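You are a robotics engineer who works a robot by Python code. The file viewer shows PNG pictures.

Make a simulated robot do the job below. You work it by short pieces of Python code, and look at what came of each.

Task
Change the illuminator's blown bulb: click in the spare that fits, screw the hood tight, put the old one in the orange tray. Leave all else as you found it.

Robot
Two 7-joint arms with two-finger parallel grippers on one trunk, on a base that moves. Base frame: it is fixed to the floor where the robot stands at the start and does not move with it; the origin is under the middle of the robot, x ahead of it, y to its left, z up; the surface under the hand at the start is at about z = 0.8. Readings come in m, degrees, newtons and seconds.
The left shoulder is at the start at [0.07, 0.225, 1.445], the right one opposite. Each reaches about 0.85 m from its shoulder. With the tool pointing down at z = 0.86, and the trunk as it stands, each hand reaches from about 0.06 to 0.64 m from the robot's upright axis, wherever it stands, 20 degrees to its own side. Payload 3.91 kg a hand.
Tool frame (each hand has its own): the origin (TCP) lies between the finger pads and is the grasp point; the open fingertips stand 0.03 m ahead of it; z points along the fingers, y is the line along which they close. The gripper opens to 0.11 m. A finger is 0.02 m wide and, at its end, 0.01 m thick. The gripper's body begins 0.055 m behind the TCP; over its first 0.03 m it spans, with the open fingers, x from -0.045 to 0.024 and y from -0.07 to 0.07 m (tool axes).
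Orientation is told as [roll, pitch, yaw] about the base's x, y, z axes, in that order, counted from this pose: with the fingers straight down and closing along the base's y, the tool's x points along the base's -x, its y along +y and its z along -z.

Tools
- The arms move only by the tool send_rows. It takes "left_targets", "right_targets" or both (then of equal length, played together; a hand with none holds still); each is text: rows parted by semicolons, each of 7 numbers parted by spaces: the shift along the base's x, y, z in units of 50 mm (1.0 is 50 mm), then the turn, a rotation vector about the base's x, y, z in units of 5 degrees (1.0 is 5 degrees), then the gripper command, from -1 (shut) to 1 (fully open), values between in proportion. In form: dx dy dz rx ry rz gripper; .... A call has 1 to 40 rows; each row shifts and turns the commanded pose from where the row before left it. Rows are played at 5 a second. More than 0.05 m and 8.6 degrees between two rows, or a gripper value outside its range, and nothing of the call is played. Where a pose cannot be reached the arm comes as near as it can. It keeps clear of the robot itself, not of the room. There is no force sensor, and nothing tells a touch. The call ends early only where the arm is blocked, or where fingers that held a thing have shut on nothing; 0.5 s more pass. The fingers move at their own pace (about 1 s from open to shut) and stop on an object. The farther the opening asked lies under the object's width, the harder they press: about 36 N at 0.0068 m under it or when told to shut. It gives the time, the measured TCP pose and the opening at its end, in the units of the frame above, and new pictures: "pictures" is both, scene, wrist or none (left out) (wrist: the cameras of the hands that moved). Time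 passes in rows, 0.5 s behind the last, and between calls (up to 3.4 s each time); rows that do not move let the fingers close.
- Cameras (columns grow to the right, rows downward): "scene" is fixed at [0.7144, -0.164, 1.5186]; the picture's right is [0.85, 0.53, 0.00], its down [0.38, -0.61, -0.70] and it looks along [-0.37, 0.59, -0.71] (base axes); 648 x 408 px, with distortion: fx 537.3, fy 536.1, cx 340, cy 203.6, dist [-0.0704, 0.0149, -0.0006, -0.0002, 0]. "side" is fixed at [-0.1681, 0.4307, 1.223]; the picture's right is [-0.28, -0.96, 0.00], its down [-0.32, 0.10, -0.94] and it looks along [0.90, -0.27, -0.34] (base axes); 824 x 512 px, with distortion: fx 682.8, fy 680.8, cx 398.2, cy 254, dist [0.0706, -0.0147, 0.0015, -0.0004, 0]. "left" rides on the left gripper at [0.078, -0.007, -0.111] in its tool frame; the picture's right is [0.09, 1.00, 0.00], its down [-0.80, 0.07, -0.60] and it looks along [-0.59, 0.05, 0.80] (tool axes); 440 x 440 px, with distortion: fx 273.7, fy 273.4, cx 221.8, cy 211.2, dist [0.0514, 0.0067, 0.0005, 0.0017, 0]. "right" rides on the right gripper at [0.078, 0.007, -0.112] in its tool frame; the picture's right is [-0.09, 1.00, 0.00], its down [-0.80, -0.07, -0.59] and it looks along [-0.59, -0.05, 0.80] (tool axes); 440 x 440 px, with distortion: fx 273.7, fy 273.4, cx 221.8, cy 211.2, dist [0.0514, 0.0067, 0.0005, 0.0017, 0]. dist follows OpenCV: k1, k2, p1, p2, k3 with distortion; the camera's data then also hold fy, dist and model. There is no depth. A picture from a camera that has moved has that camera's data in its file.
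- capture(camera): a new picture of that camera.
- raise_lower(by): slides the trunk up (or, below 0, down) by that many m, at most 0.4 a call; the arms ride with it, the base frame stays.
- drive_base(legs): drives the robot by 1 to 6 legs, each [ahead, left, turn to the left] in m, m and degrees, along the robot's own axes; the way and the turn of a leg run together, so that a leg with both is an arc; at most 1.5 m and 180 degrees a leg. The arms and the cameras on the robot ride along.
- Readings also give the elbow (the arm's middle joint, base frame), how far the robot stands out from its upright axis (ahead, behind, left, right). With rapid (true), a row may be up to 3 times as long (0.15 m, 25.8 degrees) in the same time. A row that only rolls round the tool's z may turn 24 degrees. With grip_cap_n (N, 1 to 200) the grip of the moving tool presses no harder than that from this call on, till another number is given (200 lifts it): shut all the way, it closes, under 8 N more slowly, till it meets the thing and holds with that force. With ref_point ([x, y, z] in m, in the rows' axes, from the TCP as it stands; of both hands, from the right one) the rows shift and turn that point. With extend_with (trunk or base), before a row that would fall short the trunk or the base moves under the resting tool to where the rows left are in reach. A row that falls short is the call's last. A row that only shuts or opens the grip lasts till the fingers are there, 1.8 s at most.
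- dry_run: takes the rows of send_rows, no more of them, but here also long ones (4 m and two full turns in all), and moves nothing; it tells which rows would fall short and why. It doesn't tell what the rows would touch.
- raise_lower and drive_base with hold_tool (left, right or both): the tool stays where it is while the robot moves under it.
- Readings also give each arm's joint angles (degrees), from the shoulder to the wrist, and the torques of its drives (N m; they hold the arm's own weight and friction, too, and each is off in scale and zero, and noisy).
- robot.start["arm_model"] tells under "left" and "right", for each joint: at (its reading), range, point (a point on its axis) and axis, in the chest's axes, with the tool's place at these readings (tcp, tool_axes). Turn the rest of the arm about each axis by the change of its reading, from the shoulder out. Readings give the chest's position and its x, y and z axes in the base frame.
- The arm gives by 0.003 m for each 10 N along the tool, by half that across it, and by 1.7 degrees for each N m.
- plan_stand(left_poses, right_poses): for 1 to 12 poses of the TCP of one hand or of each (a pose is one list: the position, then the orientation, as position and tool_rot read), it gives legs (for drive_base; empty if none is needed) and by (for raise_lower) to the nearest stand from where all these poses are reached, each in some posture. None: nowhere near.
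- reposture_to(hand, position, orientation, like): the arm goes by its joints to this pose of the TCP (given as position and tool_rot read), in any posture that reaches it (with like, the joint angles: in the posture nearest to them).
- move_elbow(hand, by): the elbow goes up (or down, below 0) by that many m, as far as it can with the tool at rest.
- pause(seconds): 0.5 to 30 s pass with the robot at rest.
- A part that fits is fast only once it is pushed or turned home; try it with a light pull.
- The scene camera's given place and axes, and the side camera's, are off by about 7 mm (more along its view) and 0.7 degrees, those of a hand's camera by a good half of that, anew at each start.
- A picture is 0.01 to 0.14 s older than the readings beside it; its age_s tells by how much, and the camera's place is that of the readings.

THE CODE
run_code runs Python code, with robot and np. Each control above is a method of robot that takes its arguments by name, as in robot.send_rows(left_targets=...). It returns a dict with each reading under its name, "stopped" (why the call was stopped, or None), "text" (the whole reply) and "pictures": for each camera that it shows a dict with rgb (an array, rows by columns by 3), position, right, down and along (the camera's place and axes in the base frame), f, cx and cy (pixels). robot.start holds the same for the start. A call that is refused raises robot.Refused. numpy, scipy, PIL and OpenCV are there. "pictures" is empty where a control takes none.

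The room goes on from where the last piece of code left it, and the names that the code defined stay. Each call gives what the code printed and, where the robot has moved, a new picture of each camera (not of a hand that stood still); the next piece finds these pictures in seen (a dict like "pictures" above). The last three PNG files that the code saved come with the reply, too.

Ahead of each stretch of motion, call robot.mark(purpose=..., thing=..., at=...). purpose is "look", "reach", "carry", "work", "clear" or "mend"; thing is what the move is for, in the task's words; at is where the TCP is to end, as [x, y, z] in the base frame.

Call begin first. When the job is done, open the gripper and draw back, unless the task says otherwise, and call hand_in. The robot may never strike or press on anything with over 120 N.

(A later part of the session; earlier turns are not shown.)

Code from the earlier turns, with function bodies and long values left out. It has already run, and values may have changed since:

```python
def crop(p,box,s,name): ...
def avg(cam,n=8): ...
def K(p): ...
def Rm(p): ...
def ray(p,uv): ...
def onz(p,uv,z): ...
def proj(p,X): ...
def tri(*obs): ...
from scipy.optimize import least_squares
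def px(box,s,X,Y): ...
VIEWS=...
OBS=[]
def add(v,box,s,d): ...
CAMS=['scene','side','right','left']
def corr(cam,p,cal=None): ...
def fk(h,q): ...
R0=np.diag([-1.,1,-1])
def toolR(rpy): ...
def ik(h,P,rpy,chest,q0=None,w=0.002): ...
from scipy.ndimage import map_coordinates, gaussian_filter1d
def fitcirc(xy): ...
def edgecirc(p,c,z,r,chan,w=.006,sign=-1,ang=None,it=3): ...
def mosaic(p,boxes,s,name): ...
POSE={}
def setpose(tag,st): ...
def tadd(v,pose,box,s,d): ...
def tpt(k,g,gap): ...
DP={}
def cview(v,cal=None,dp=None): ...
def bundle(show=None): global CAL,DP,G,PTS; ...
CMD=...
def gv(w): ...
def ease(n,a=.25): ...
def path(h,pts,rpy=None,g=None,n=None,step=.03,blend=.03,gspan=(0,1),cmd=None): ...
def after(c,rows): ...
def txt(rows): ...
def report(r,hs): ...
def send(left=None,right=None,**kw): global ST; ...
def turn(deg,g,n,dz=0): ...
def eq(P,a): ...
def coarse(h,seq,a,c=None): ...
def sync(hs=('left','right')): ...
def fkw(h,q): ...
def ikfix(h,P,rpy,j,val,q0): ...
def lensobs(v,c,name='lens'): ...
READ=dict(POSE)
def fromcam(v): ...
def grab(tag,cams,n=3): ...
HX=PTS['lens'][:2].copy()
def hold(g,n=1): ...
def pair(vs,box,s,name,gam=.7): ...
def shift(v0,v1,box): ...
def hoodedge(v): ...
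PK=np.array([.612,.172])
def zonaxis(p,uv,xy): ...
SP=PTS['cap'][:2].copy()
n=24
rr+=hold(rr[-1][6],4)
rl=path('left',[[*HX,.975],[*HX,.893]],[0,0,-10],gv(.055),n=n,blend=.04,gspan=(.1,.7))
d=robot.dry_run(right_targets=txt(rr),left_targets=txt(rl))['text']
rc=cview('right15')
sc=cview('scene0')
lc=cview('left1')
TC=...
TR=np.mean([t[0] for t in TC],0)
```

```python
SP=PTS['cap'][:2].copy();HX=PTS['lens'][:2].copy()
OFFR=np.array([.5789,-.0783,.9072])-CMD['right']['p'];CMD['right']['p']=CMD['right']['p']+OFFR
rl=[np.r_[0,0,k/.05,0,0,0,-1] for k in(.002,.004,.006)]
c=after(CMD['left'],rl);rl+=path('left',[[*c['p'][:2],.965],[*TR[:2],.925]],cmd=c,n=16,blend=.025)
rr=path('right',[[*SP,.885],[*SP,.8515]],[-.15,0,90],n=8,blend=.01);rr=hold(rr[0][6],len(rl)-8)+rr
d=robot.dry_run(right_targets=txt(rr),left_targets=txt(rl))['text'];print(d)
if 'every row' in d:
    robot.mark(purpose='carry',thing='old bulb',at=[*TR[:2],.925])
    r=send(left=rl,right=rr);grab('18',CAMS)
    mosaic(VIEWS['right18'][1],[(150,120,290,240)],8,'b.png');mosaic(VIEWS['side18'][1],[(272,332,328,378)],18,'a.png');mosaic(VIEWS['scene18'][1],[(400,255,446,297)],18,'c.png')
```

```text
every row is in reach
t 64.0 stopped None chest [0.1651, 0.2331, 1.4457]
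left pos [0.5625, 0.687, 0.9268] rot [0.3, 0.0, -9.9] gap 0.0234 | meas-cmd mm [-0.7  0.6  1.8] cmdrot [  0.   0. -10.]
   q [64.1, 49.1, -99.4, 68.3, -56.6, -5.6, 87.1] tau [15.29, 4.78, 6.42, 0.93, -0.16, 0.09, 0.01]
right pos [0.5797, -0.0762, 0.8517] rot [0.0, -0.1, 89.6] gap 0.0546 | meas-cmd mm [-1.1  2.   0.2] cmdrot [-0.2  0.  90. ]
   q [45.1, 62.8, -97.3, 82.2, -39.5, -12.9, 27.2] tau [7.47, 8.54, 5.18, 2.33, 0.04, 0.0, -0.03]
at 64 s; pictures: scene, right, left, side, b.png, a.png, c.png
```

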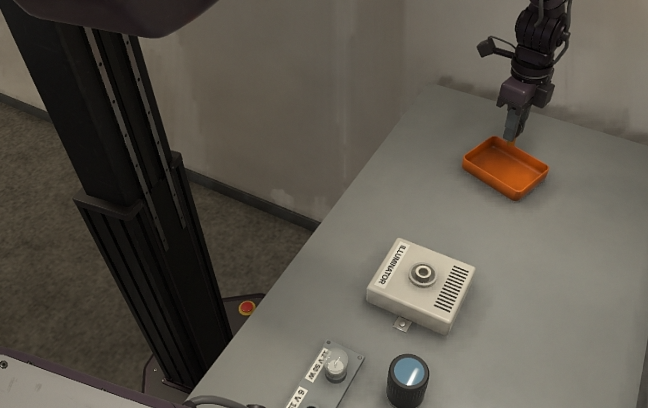

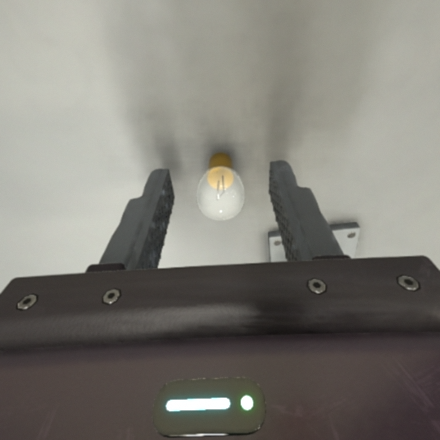

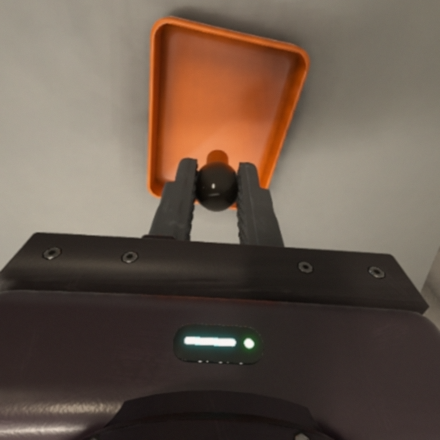

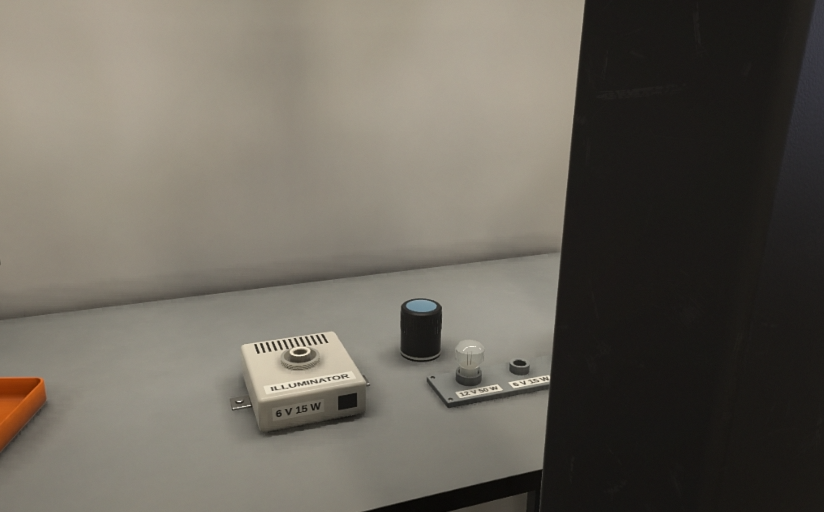

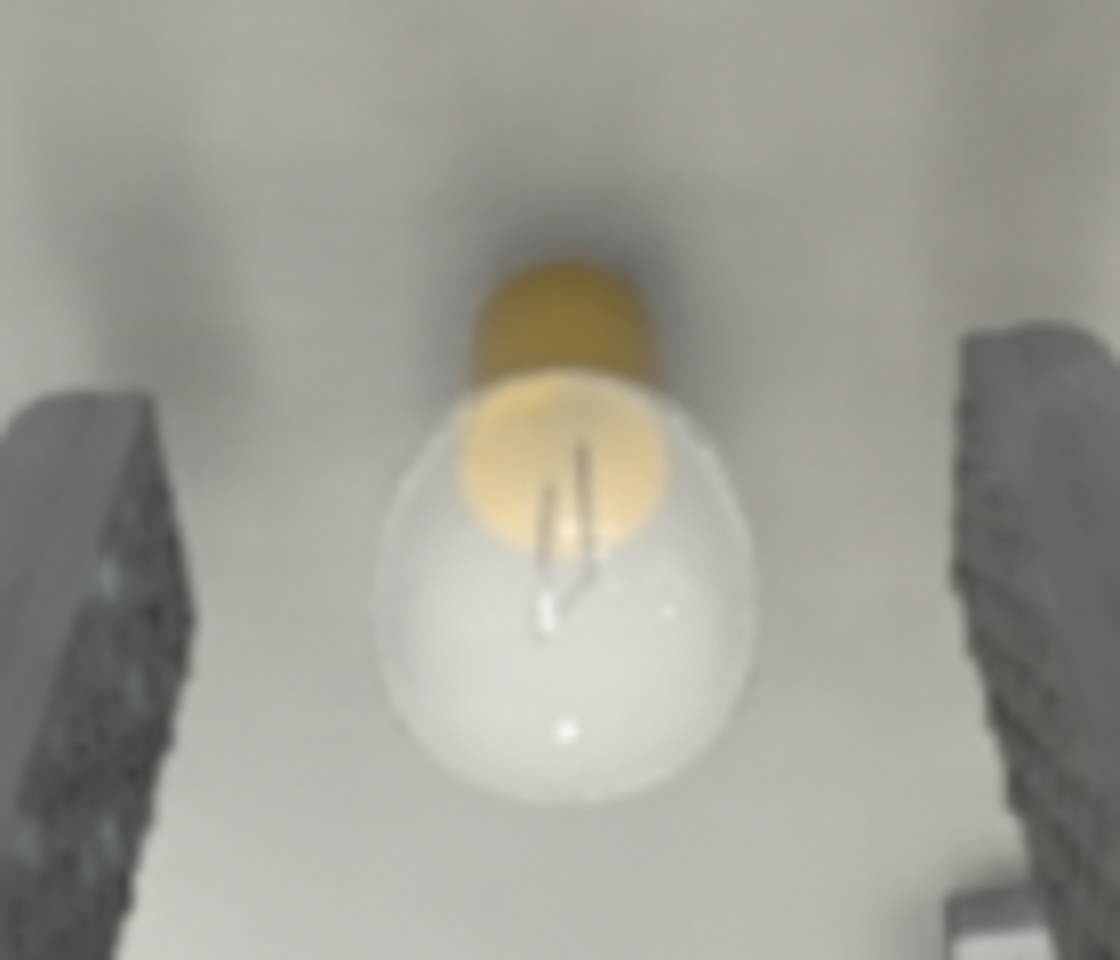

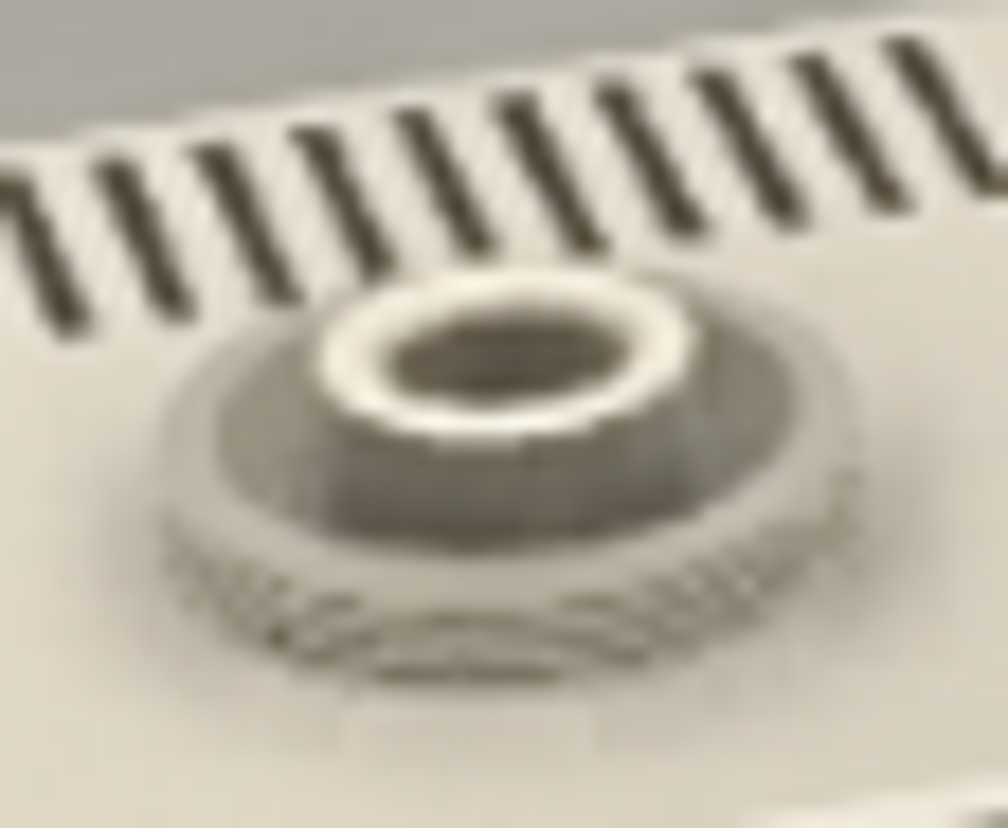

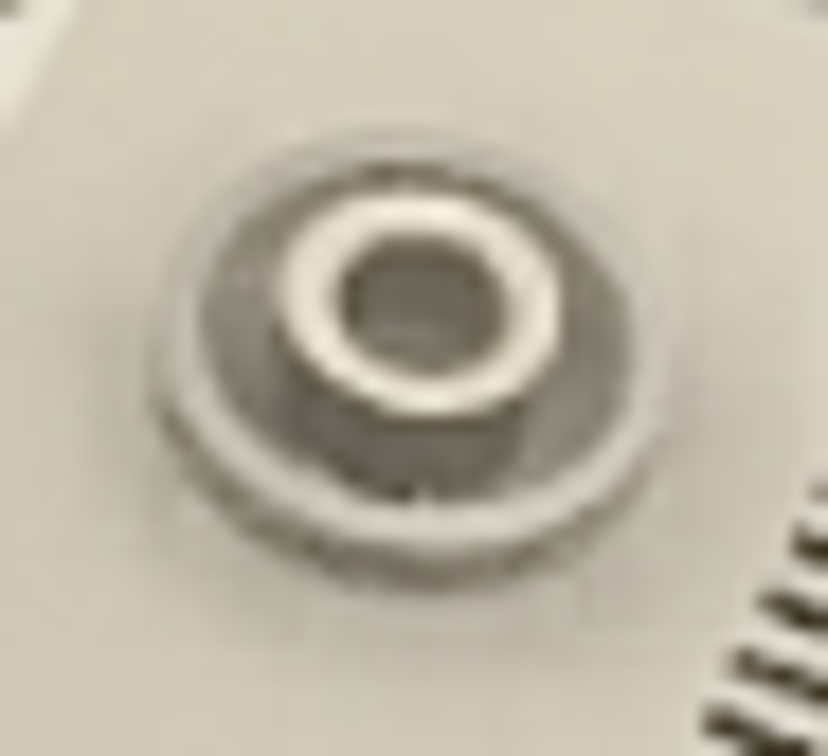

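```python
SK=tri((cview('side18'),px((272,332),18,507,355)),(cview('scene18'),px((400,255),18,421,304)));print('socket',SK)
def toolcam(v):
    # camera expressed in a frame at the TCP with axes of a yaw-0, fingers-down tool (x away from the camera, z up)
    p=corr(*VIEWS[v]);t,T,_=POSE[v];M=R0@T.T;q=dict(p);q['position']=M@(p['position']-t)
    for a in('right','down','along'): q[a]=M@p[a]
    return q
def capin(v,z=-.0317):
    p=toolcam(v);im=p['rgb'];ch=(im[...,0]-im[...,2])/(im.sum(2)+1)
    top=edgecirc(p,[0,0],z,.0075,ch,w=.002,ang=np.arange(-115,116,4))
    bot=edgecirc(p,[0,0],z-.019,.0075,ch,w=.002,ang=np.arange(100,261,4))
    print(v,'top',(top[0]*1e3).round(2),round(top[1]*1e3,2),'bot',(bot[0]*1e3).round(2),round(bot[1]*1e3,2))
capin('right18');print(POSE['right18'][0])
robot.mark(purpose='reach',thing='spare bulb',at=[*SP,.8515])
r=send(right=hold(-1),grip_cap_n=20);grab('19',['right']);capin('right19')
pair(['right18','right19'],(175,135,265,230),8,'a.png')
```

```text
socket (array([0.55069455, 0.33715797, 0.8538509 ]), [0.0001, 0.0001])
right18 top [ -0.41   0.12 -31.7 ] 7.48 bot [ -0.86   0.21 -50.7 ] 6.85
[ 0.5814186  -0.07802628  0.85130938]
t 66.5 stopped None chest [0.1651, 0.233, 1.4457]
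right pos [0.5801, -0.0767, 0.8513] rot [0.0, -0.3, 89.6] gap 0.0235 | meas-cmd mm [-0.7  1.5 -0.2] cmdrot [-0.2  0.  90. ]
   q [45.0, 62.7, -97.2, 81.9, -39.4, -12.5, 27.0] tau [8.19, 7.63, 5.13, 1.89, 0.11, -0.01, -0.06]
right19 top [ -0.24  -0.16 -31.7 ] 7.52 bot [ -0.55  -0.2  -50.7 ] 6.92
at 66 s; pictures: scene, right, side, a.png
```

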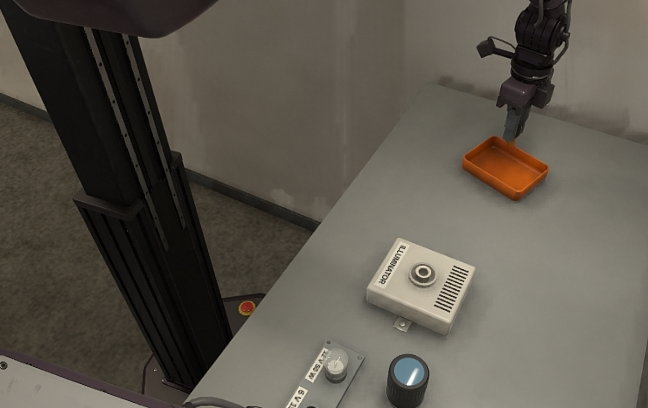

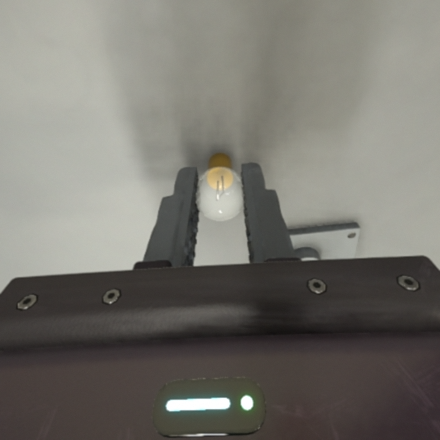

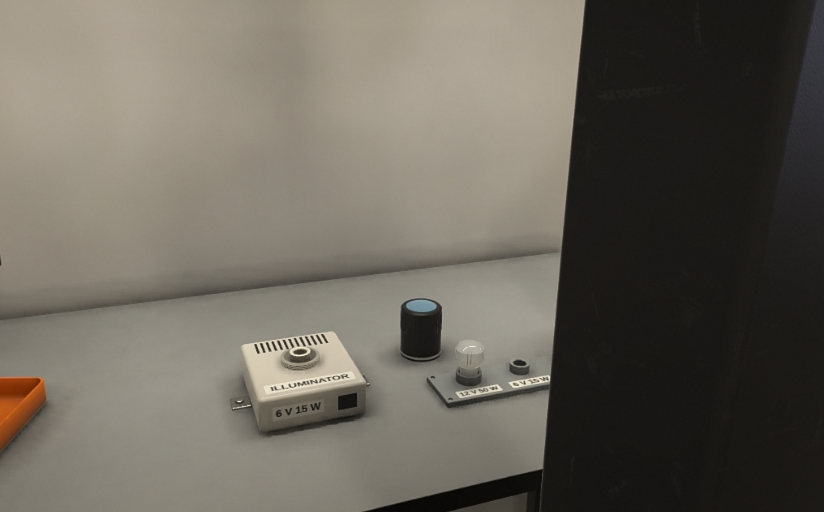

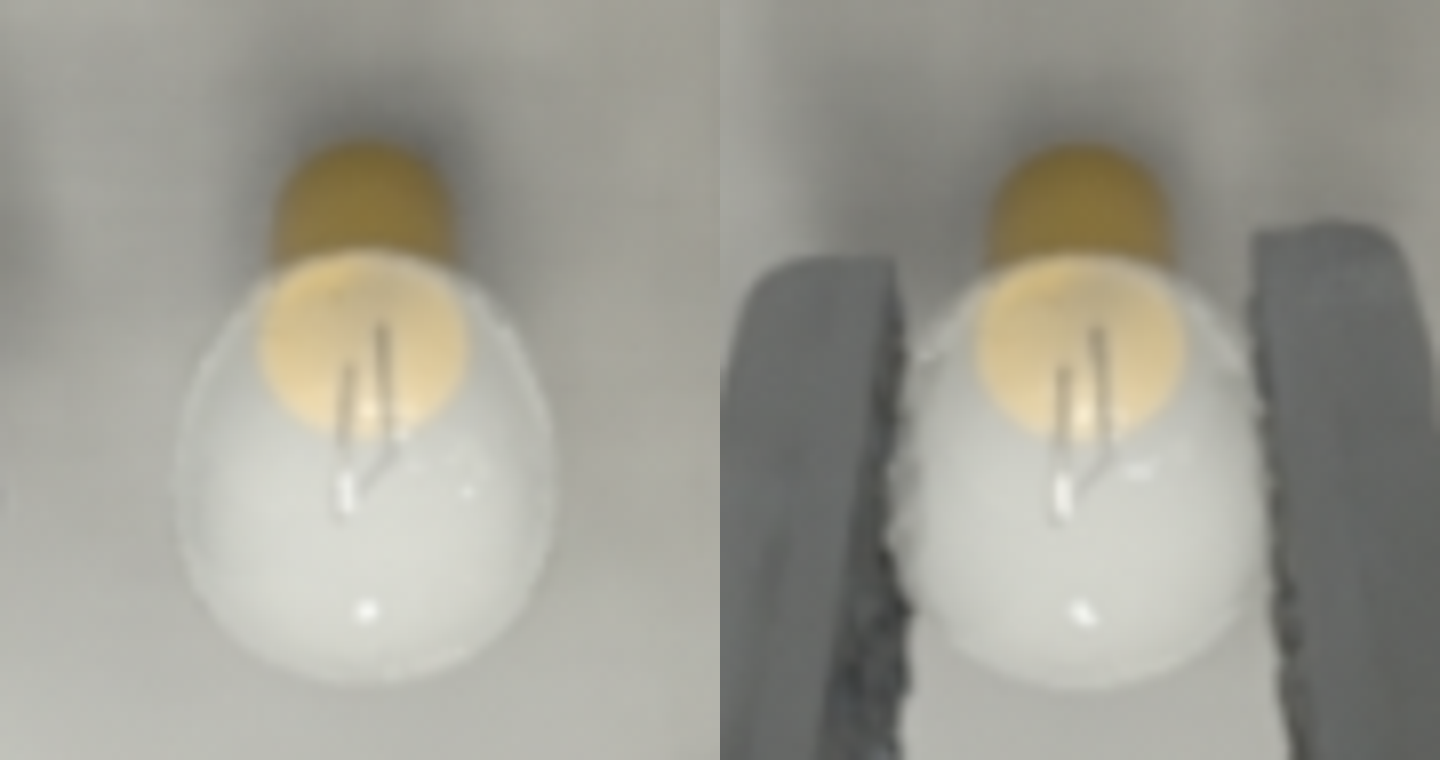

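```python
rr=path('right',[[*SP,.955],[*HX,.955],[*HX,.9115]],n=24,blend=.035)
d=robot.dry_run(right_targets=txt(rr))['text'];print(d)
if 'every row' in d:
    robot.mark(purpose='carry',thing='spare bulb',at=[*HX,.9115])
    r=send(right=rr);grab('20',['right','side','scene'],5);capin('right20');print(POSE['right20'][0])
    mosaic(VIEWS['right20'][1],[(175,115,265,230)],10,'b.png');mosaic(VIEWS['side20'][1],[(272,312,328,378)],18,'a.png');mosaic(VIEWS['scene20'][1],[(400,245,446,297)],18,'c.png')
```

```text
every row is in reach
t 72.4 stopped None chest [0.1658, 0.236, 1.4441]
right pos [0.5519, 0.3361, 0.9116] rot [0.0, -0.3, 89.6] gap 0.0235 | meas-cmd mm [ 1.  -1.3  0.1] cmdrot [-0.2  0.  90. ]
   q [54.9, 7.5, -93.8, 69.1, -67.7, -29.2, 69.3] tau [12.76, -2.73, 6.37, 4.64, 0.01, 0.08, -0.07]
right20 top [ -0.23  -0.16 -31.7 ] 7.33 bot [ -0.72  -0.65 -50.7 ] 7.0
[0.55267745 0.33580446 0.91083292]
at 72 s; pictures: scene, right, side, b.png, a.png, c.png
```

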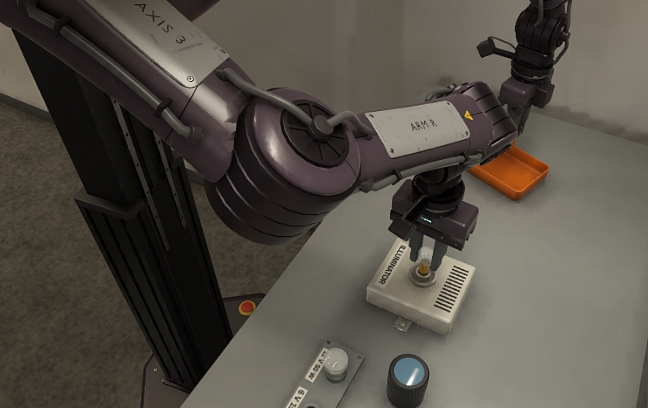

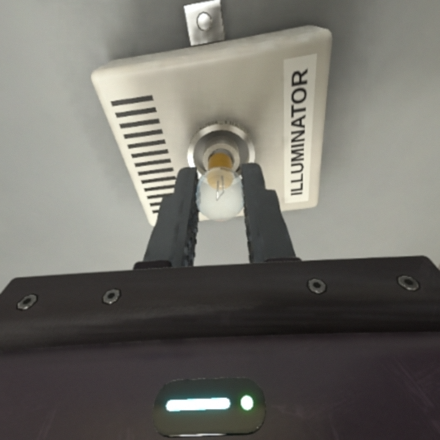

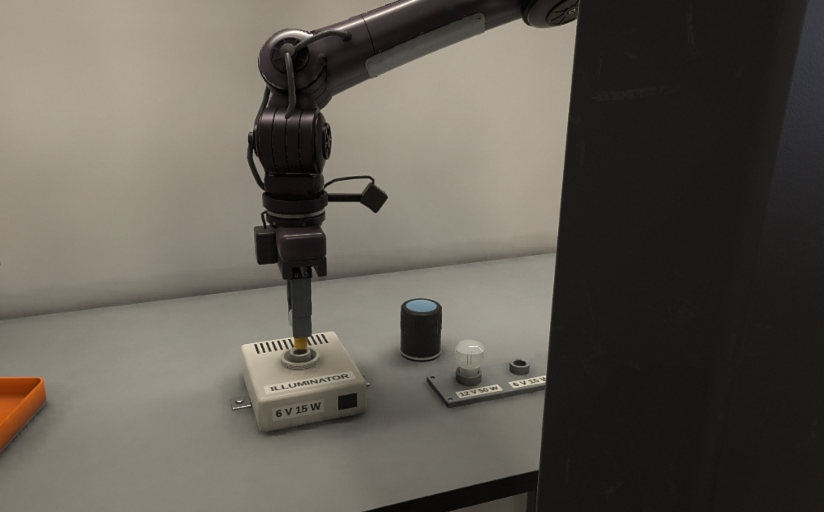

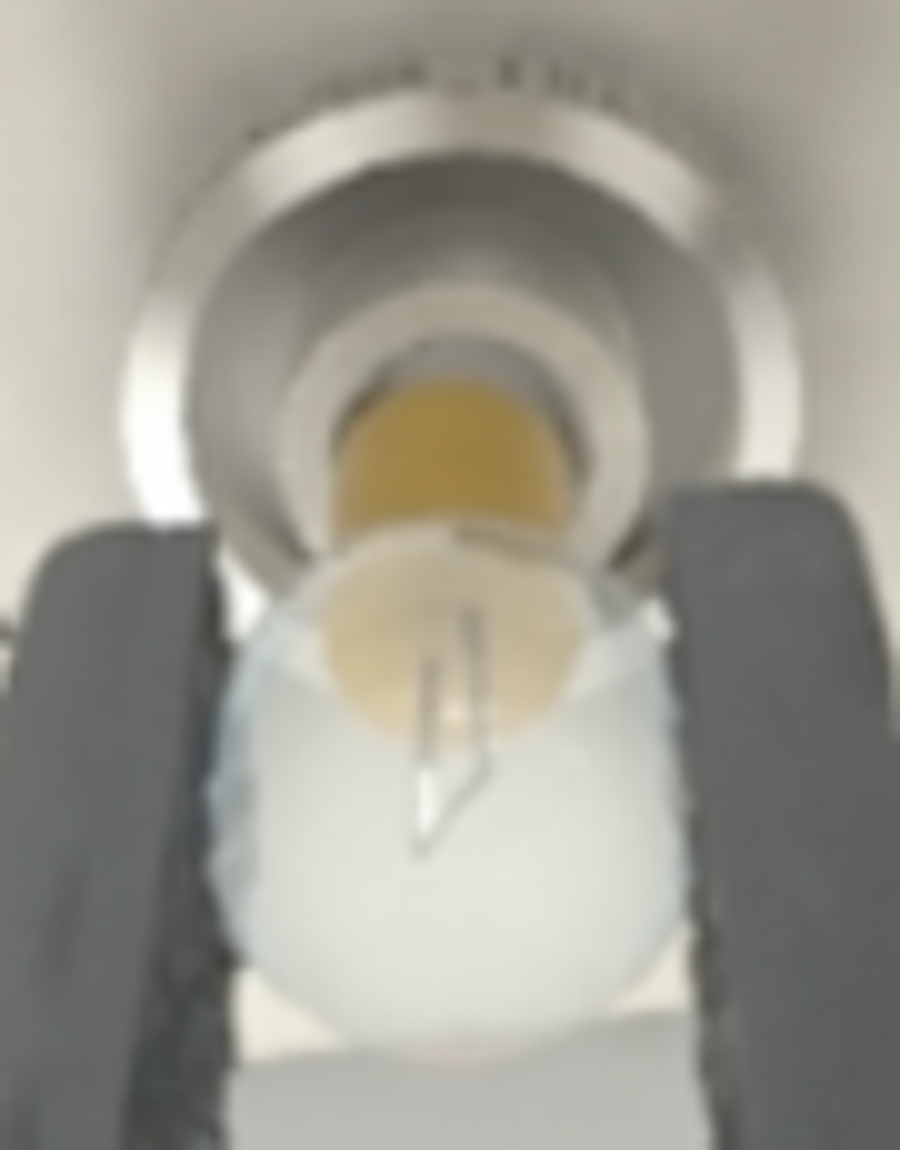

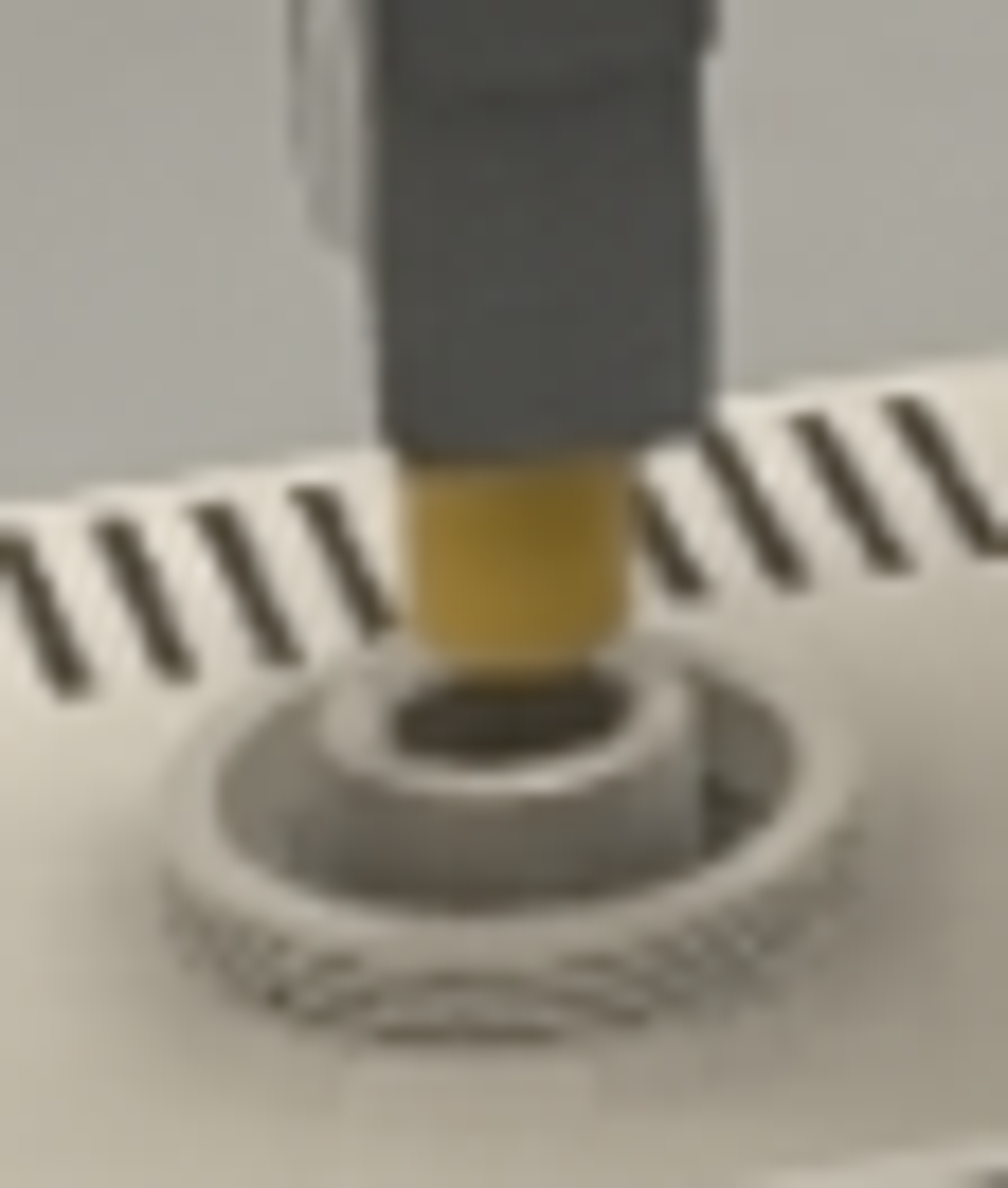

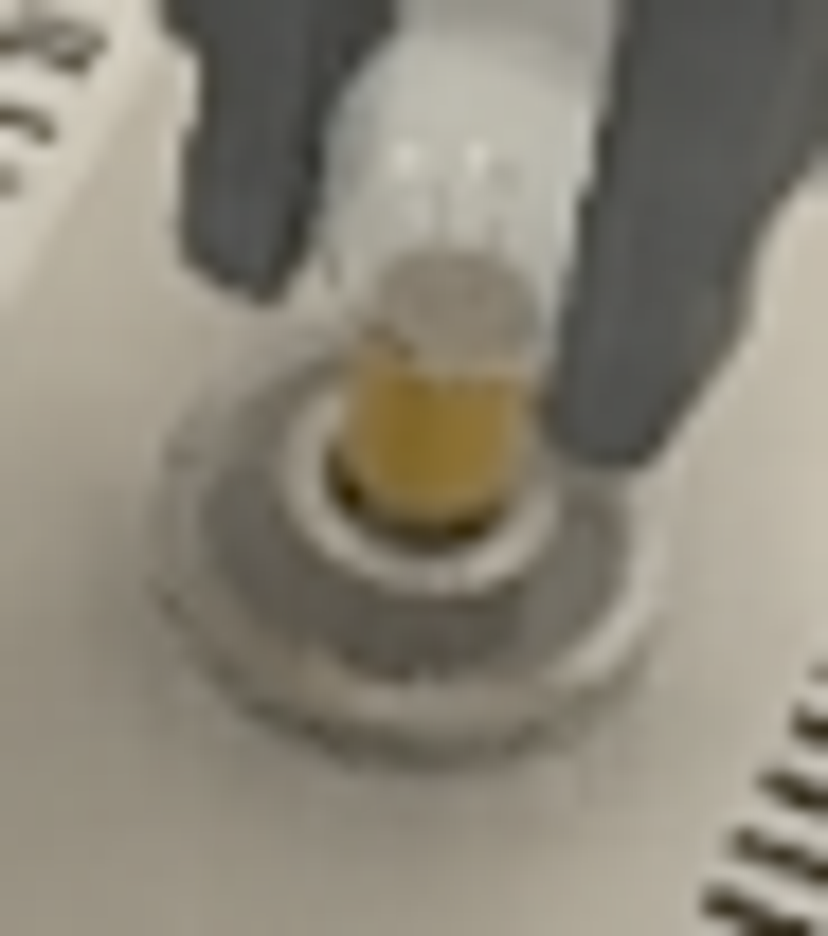

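```python
p=toolcam('right20');im=p['rgb'].mean(2)
print('collar in tool',[edgecirc(p,[0,0],z,.0185,im,w=.003,sign=1,ang=np.arange(85,276,4)) for z in(.8485-.9112,)])
print('side',zonaxis(cview('side20'),px((272,312),18,520,600),SK[0][:2]),'scene',zonaxis(cview('scene20'),px((400,245),18,440,420),SK[0][:2]))
c=CMD['right']['p'].copy();SX=c[:2]+[-.0007,.0013]
robot.mark(purpose='carry',thing='spare bulb',at=[*HX,.899])
rows=[np.r_[-.0005/.05,.0009/.05,-.001/.05,0,0,0,-1],np.r_[-.0002/.05,.0004/.05,-.0015/.05,0,0,0,-1]]+[np.r_[0,0,-.002/.05,0,0,0,-1]]*5
r=send(right=rows);grab('21',['right','side','scene'],5);capin('right21');print(POSE['right21'][0])
pair(['right20','right21'],(175,115,265,230),8,'b.png');pair(['side14','side21'],(272,312,328,378),13,'a.png');pair(['scene20','scene21'],(400,245,446,297),14,'c.png')
```

```text
collar in tool [(array([ 0.00118782,  0.00043016, -0.0627    ]), np.float64(0.01886899172856889), np.float64(7.325601752810815e-05))]
side (np.float64(0.8621), -0.0011) scene (np.float64(0.8631), -0.0006)
t 74.3 stopped None chest [0.1659, 0.236, 1.4441]
right pos [0.5503, 0.337, 0.8986] rot [-0.1, -0.2, 89.6] gap 0.0235 | meas-cmd mm [ 0.1 -1.7 -0.4] cmdrot [-0.2  0.  90. ]
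   q [53.9, 6.4, -94.6, 66.5, -65.7, -29.1, 67.5] tau [12.78, -2.62, 6.37, 4.05, 0.1, 0.2, -0.08]
right21 top [ -0.17  -0.17 -31.7 ] 7.37 bot [  2.96  -0.58 -50.7 ] 8.45
[0.55082871 0.33717145 0.89736322]
at 74 s; pictures: scene, right, side, b.png, a.png, c.png
```

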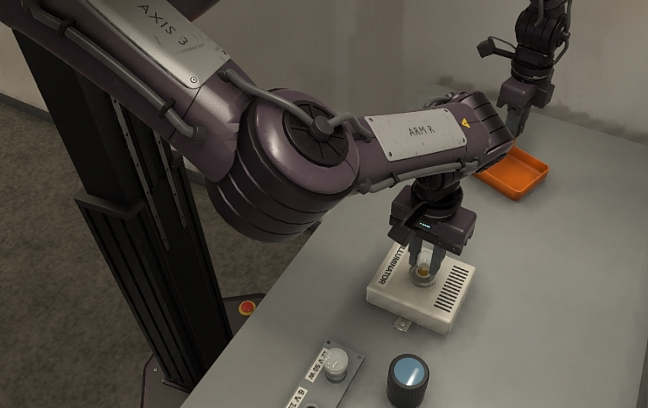

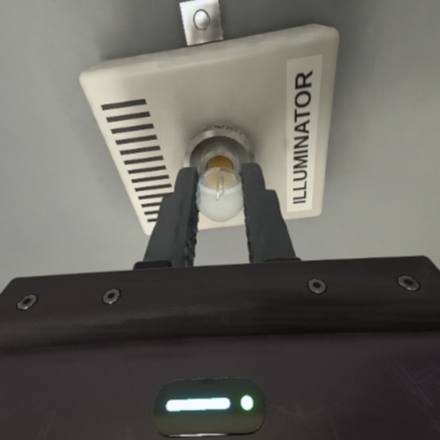

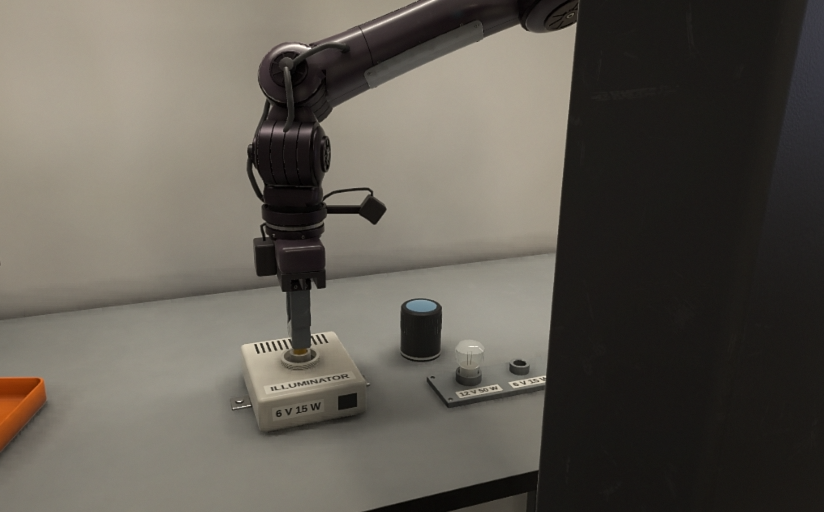

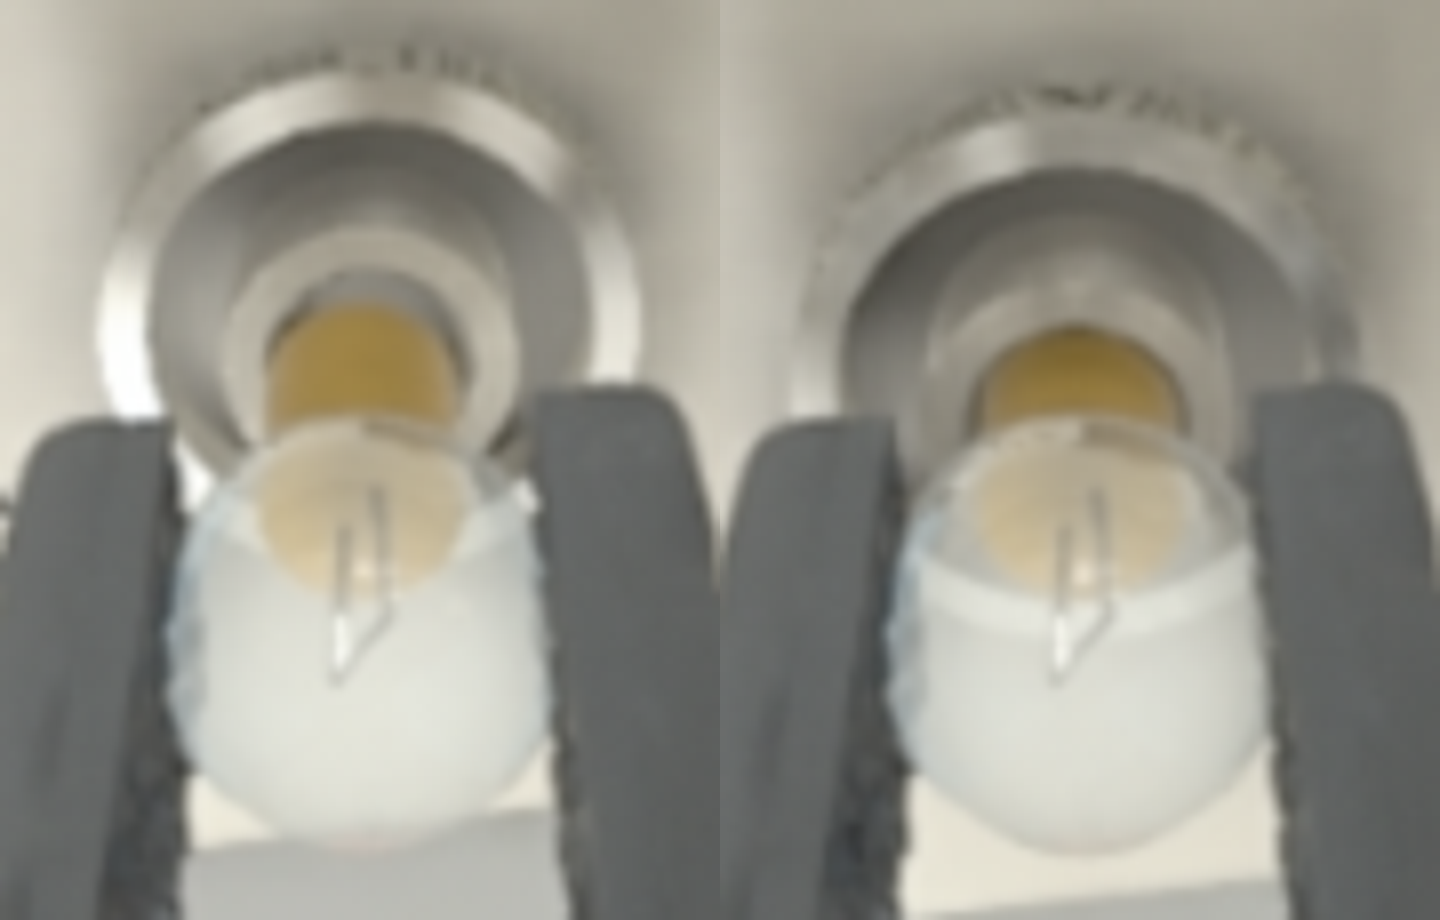

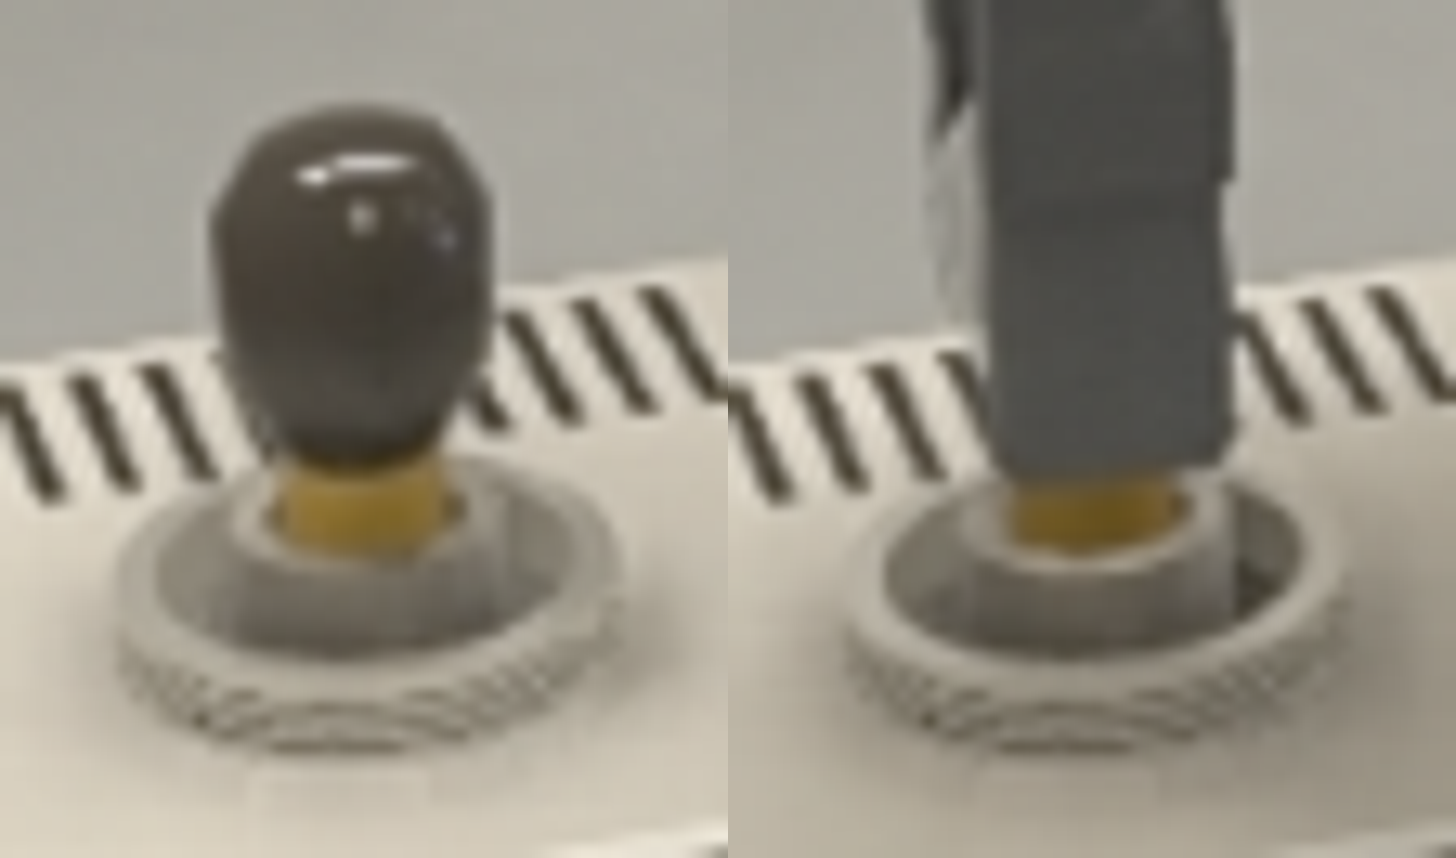

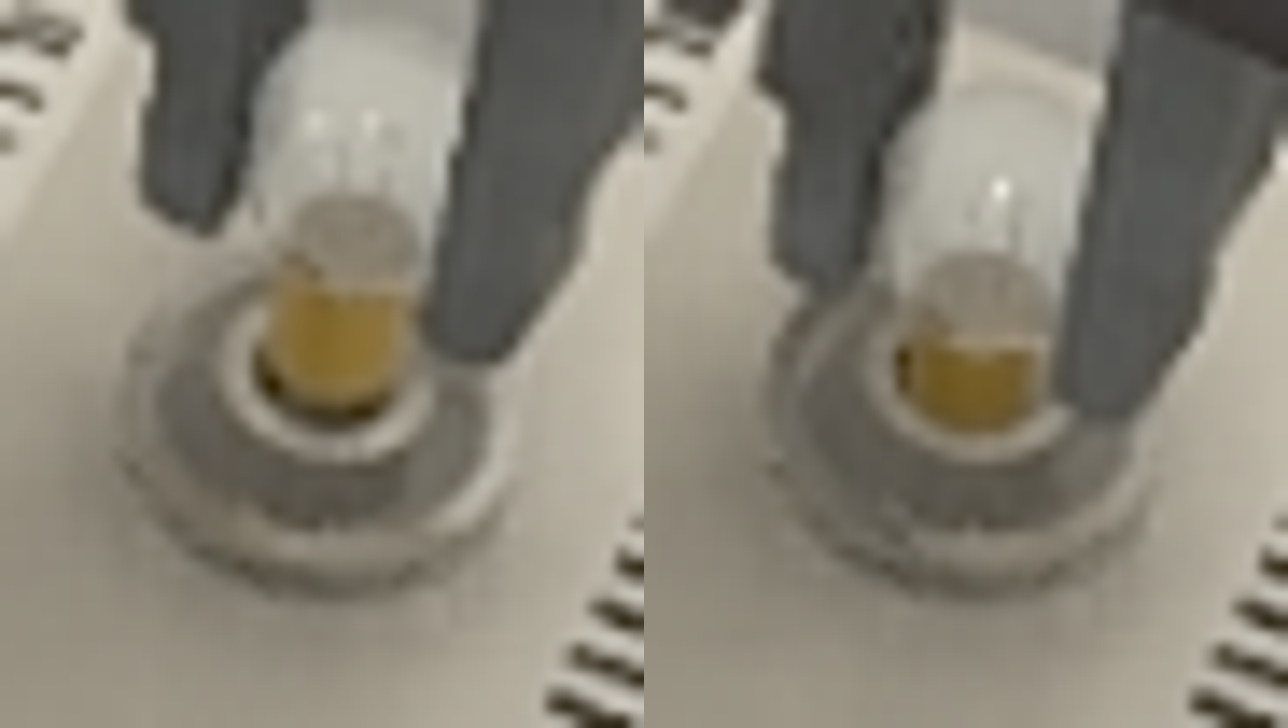

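```python
def shift(v0,v1,box,init=(0,)):
    from scipy.ndimage import gaussian_filter
    a=gaussian_filter(VIEWS[v0][1]['rgb'].mean(2),.7);b=gaussian_filter(VIEWS[v1][1]['rgb'].mean(2),.7)
    yy,xx=np.mgrid[box[1]:box[3],box[0]:box[2]];best=None
    for y0 in init:
        s=least_squares(lambda x:(map_coordinates(b,[yy+x[1],xx+x[0]],order=1)*x[2]+x[3]-a[yy,xx]).ravel(),[0.05,y0+.05,1,0],loss='soft_l1',f_scale=3)
        if best is None or s.cost<best.cost: best=s
    return best.x[:2]
sd=cview('side20');MMPX=1/abs(np.diff(proj(sd,[[*HX,.98],[*HX,.981]])[:,1])[0])
HB=(250,222,332,290)
def dzhand(v0,v1): return round(-shift(v0,v1,HB,(-4,0,4,9))[1]*MMPX,2)
print('20->21',dzhand('side20','side21'))
robot.mark(purpose='work',thing='spare bulb',at=[*HX,.8925])
r=send(right=[np.r_[0,0,-.011/7/.05,0,0,0,-1]]*7);grab('22',['right','side','scene'],5);capin('right22');print(POSE['right22'][0],'dz',dzhand('side21','side22'),'slip px',shift('right21','right22',(212,170,230,205)))
pair(['right21','right22'],(175,115,265,230),8,'b.png');pair(['side14','side22'],(272,312,328,378),13,'a.png');pair(['scene21','scene22'],(400,245,446,297),14,'c.png')
```

```text
20->21 -14.13
t 76.0 stopped None chest [0.1629, 0.2346, 1.4448]
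right pos [0.5502, 0.3363, 0.8932] rot [0.1, -0.1, 89.7] gap 0.0235 | meas-cmd mm [ 0.  -2.4  5.2] cmdrot [-0.2  0.  90. ]
   q [53.5, 5.5, -94.8, 64.4, -65.0, -28.6, 66.2] tau [9.11, -2.45, 3.91, 2.77, 1.03, 0.17, -0.03]
right22 top [ -0.23  -0.13 -31.7 ] 7.37 bot [ -3.27  -0.31 -50.7 ] 3.03
[0.55165725 0.3388169  0.89344153] dz -5.11 slip px [0.0447831  0.58872653]
at 76 s; pictures: scene, right, side, b.png, a.png, c.png
```

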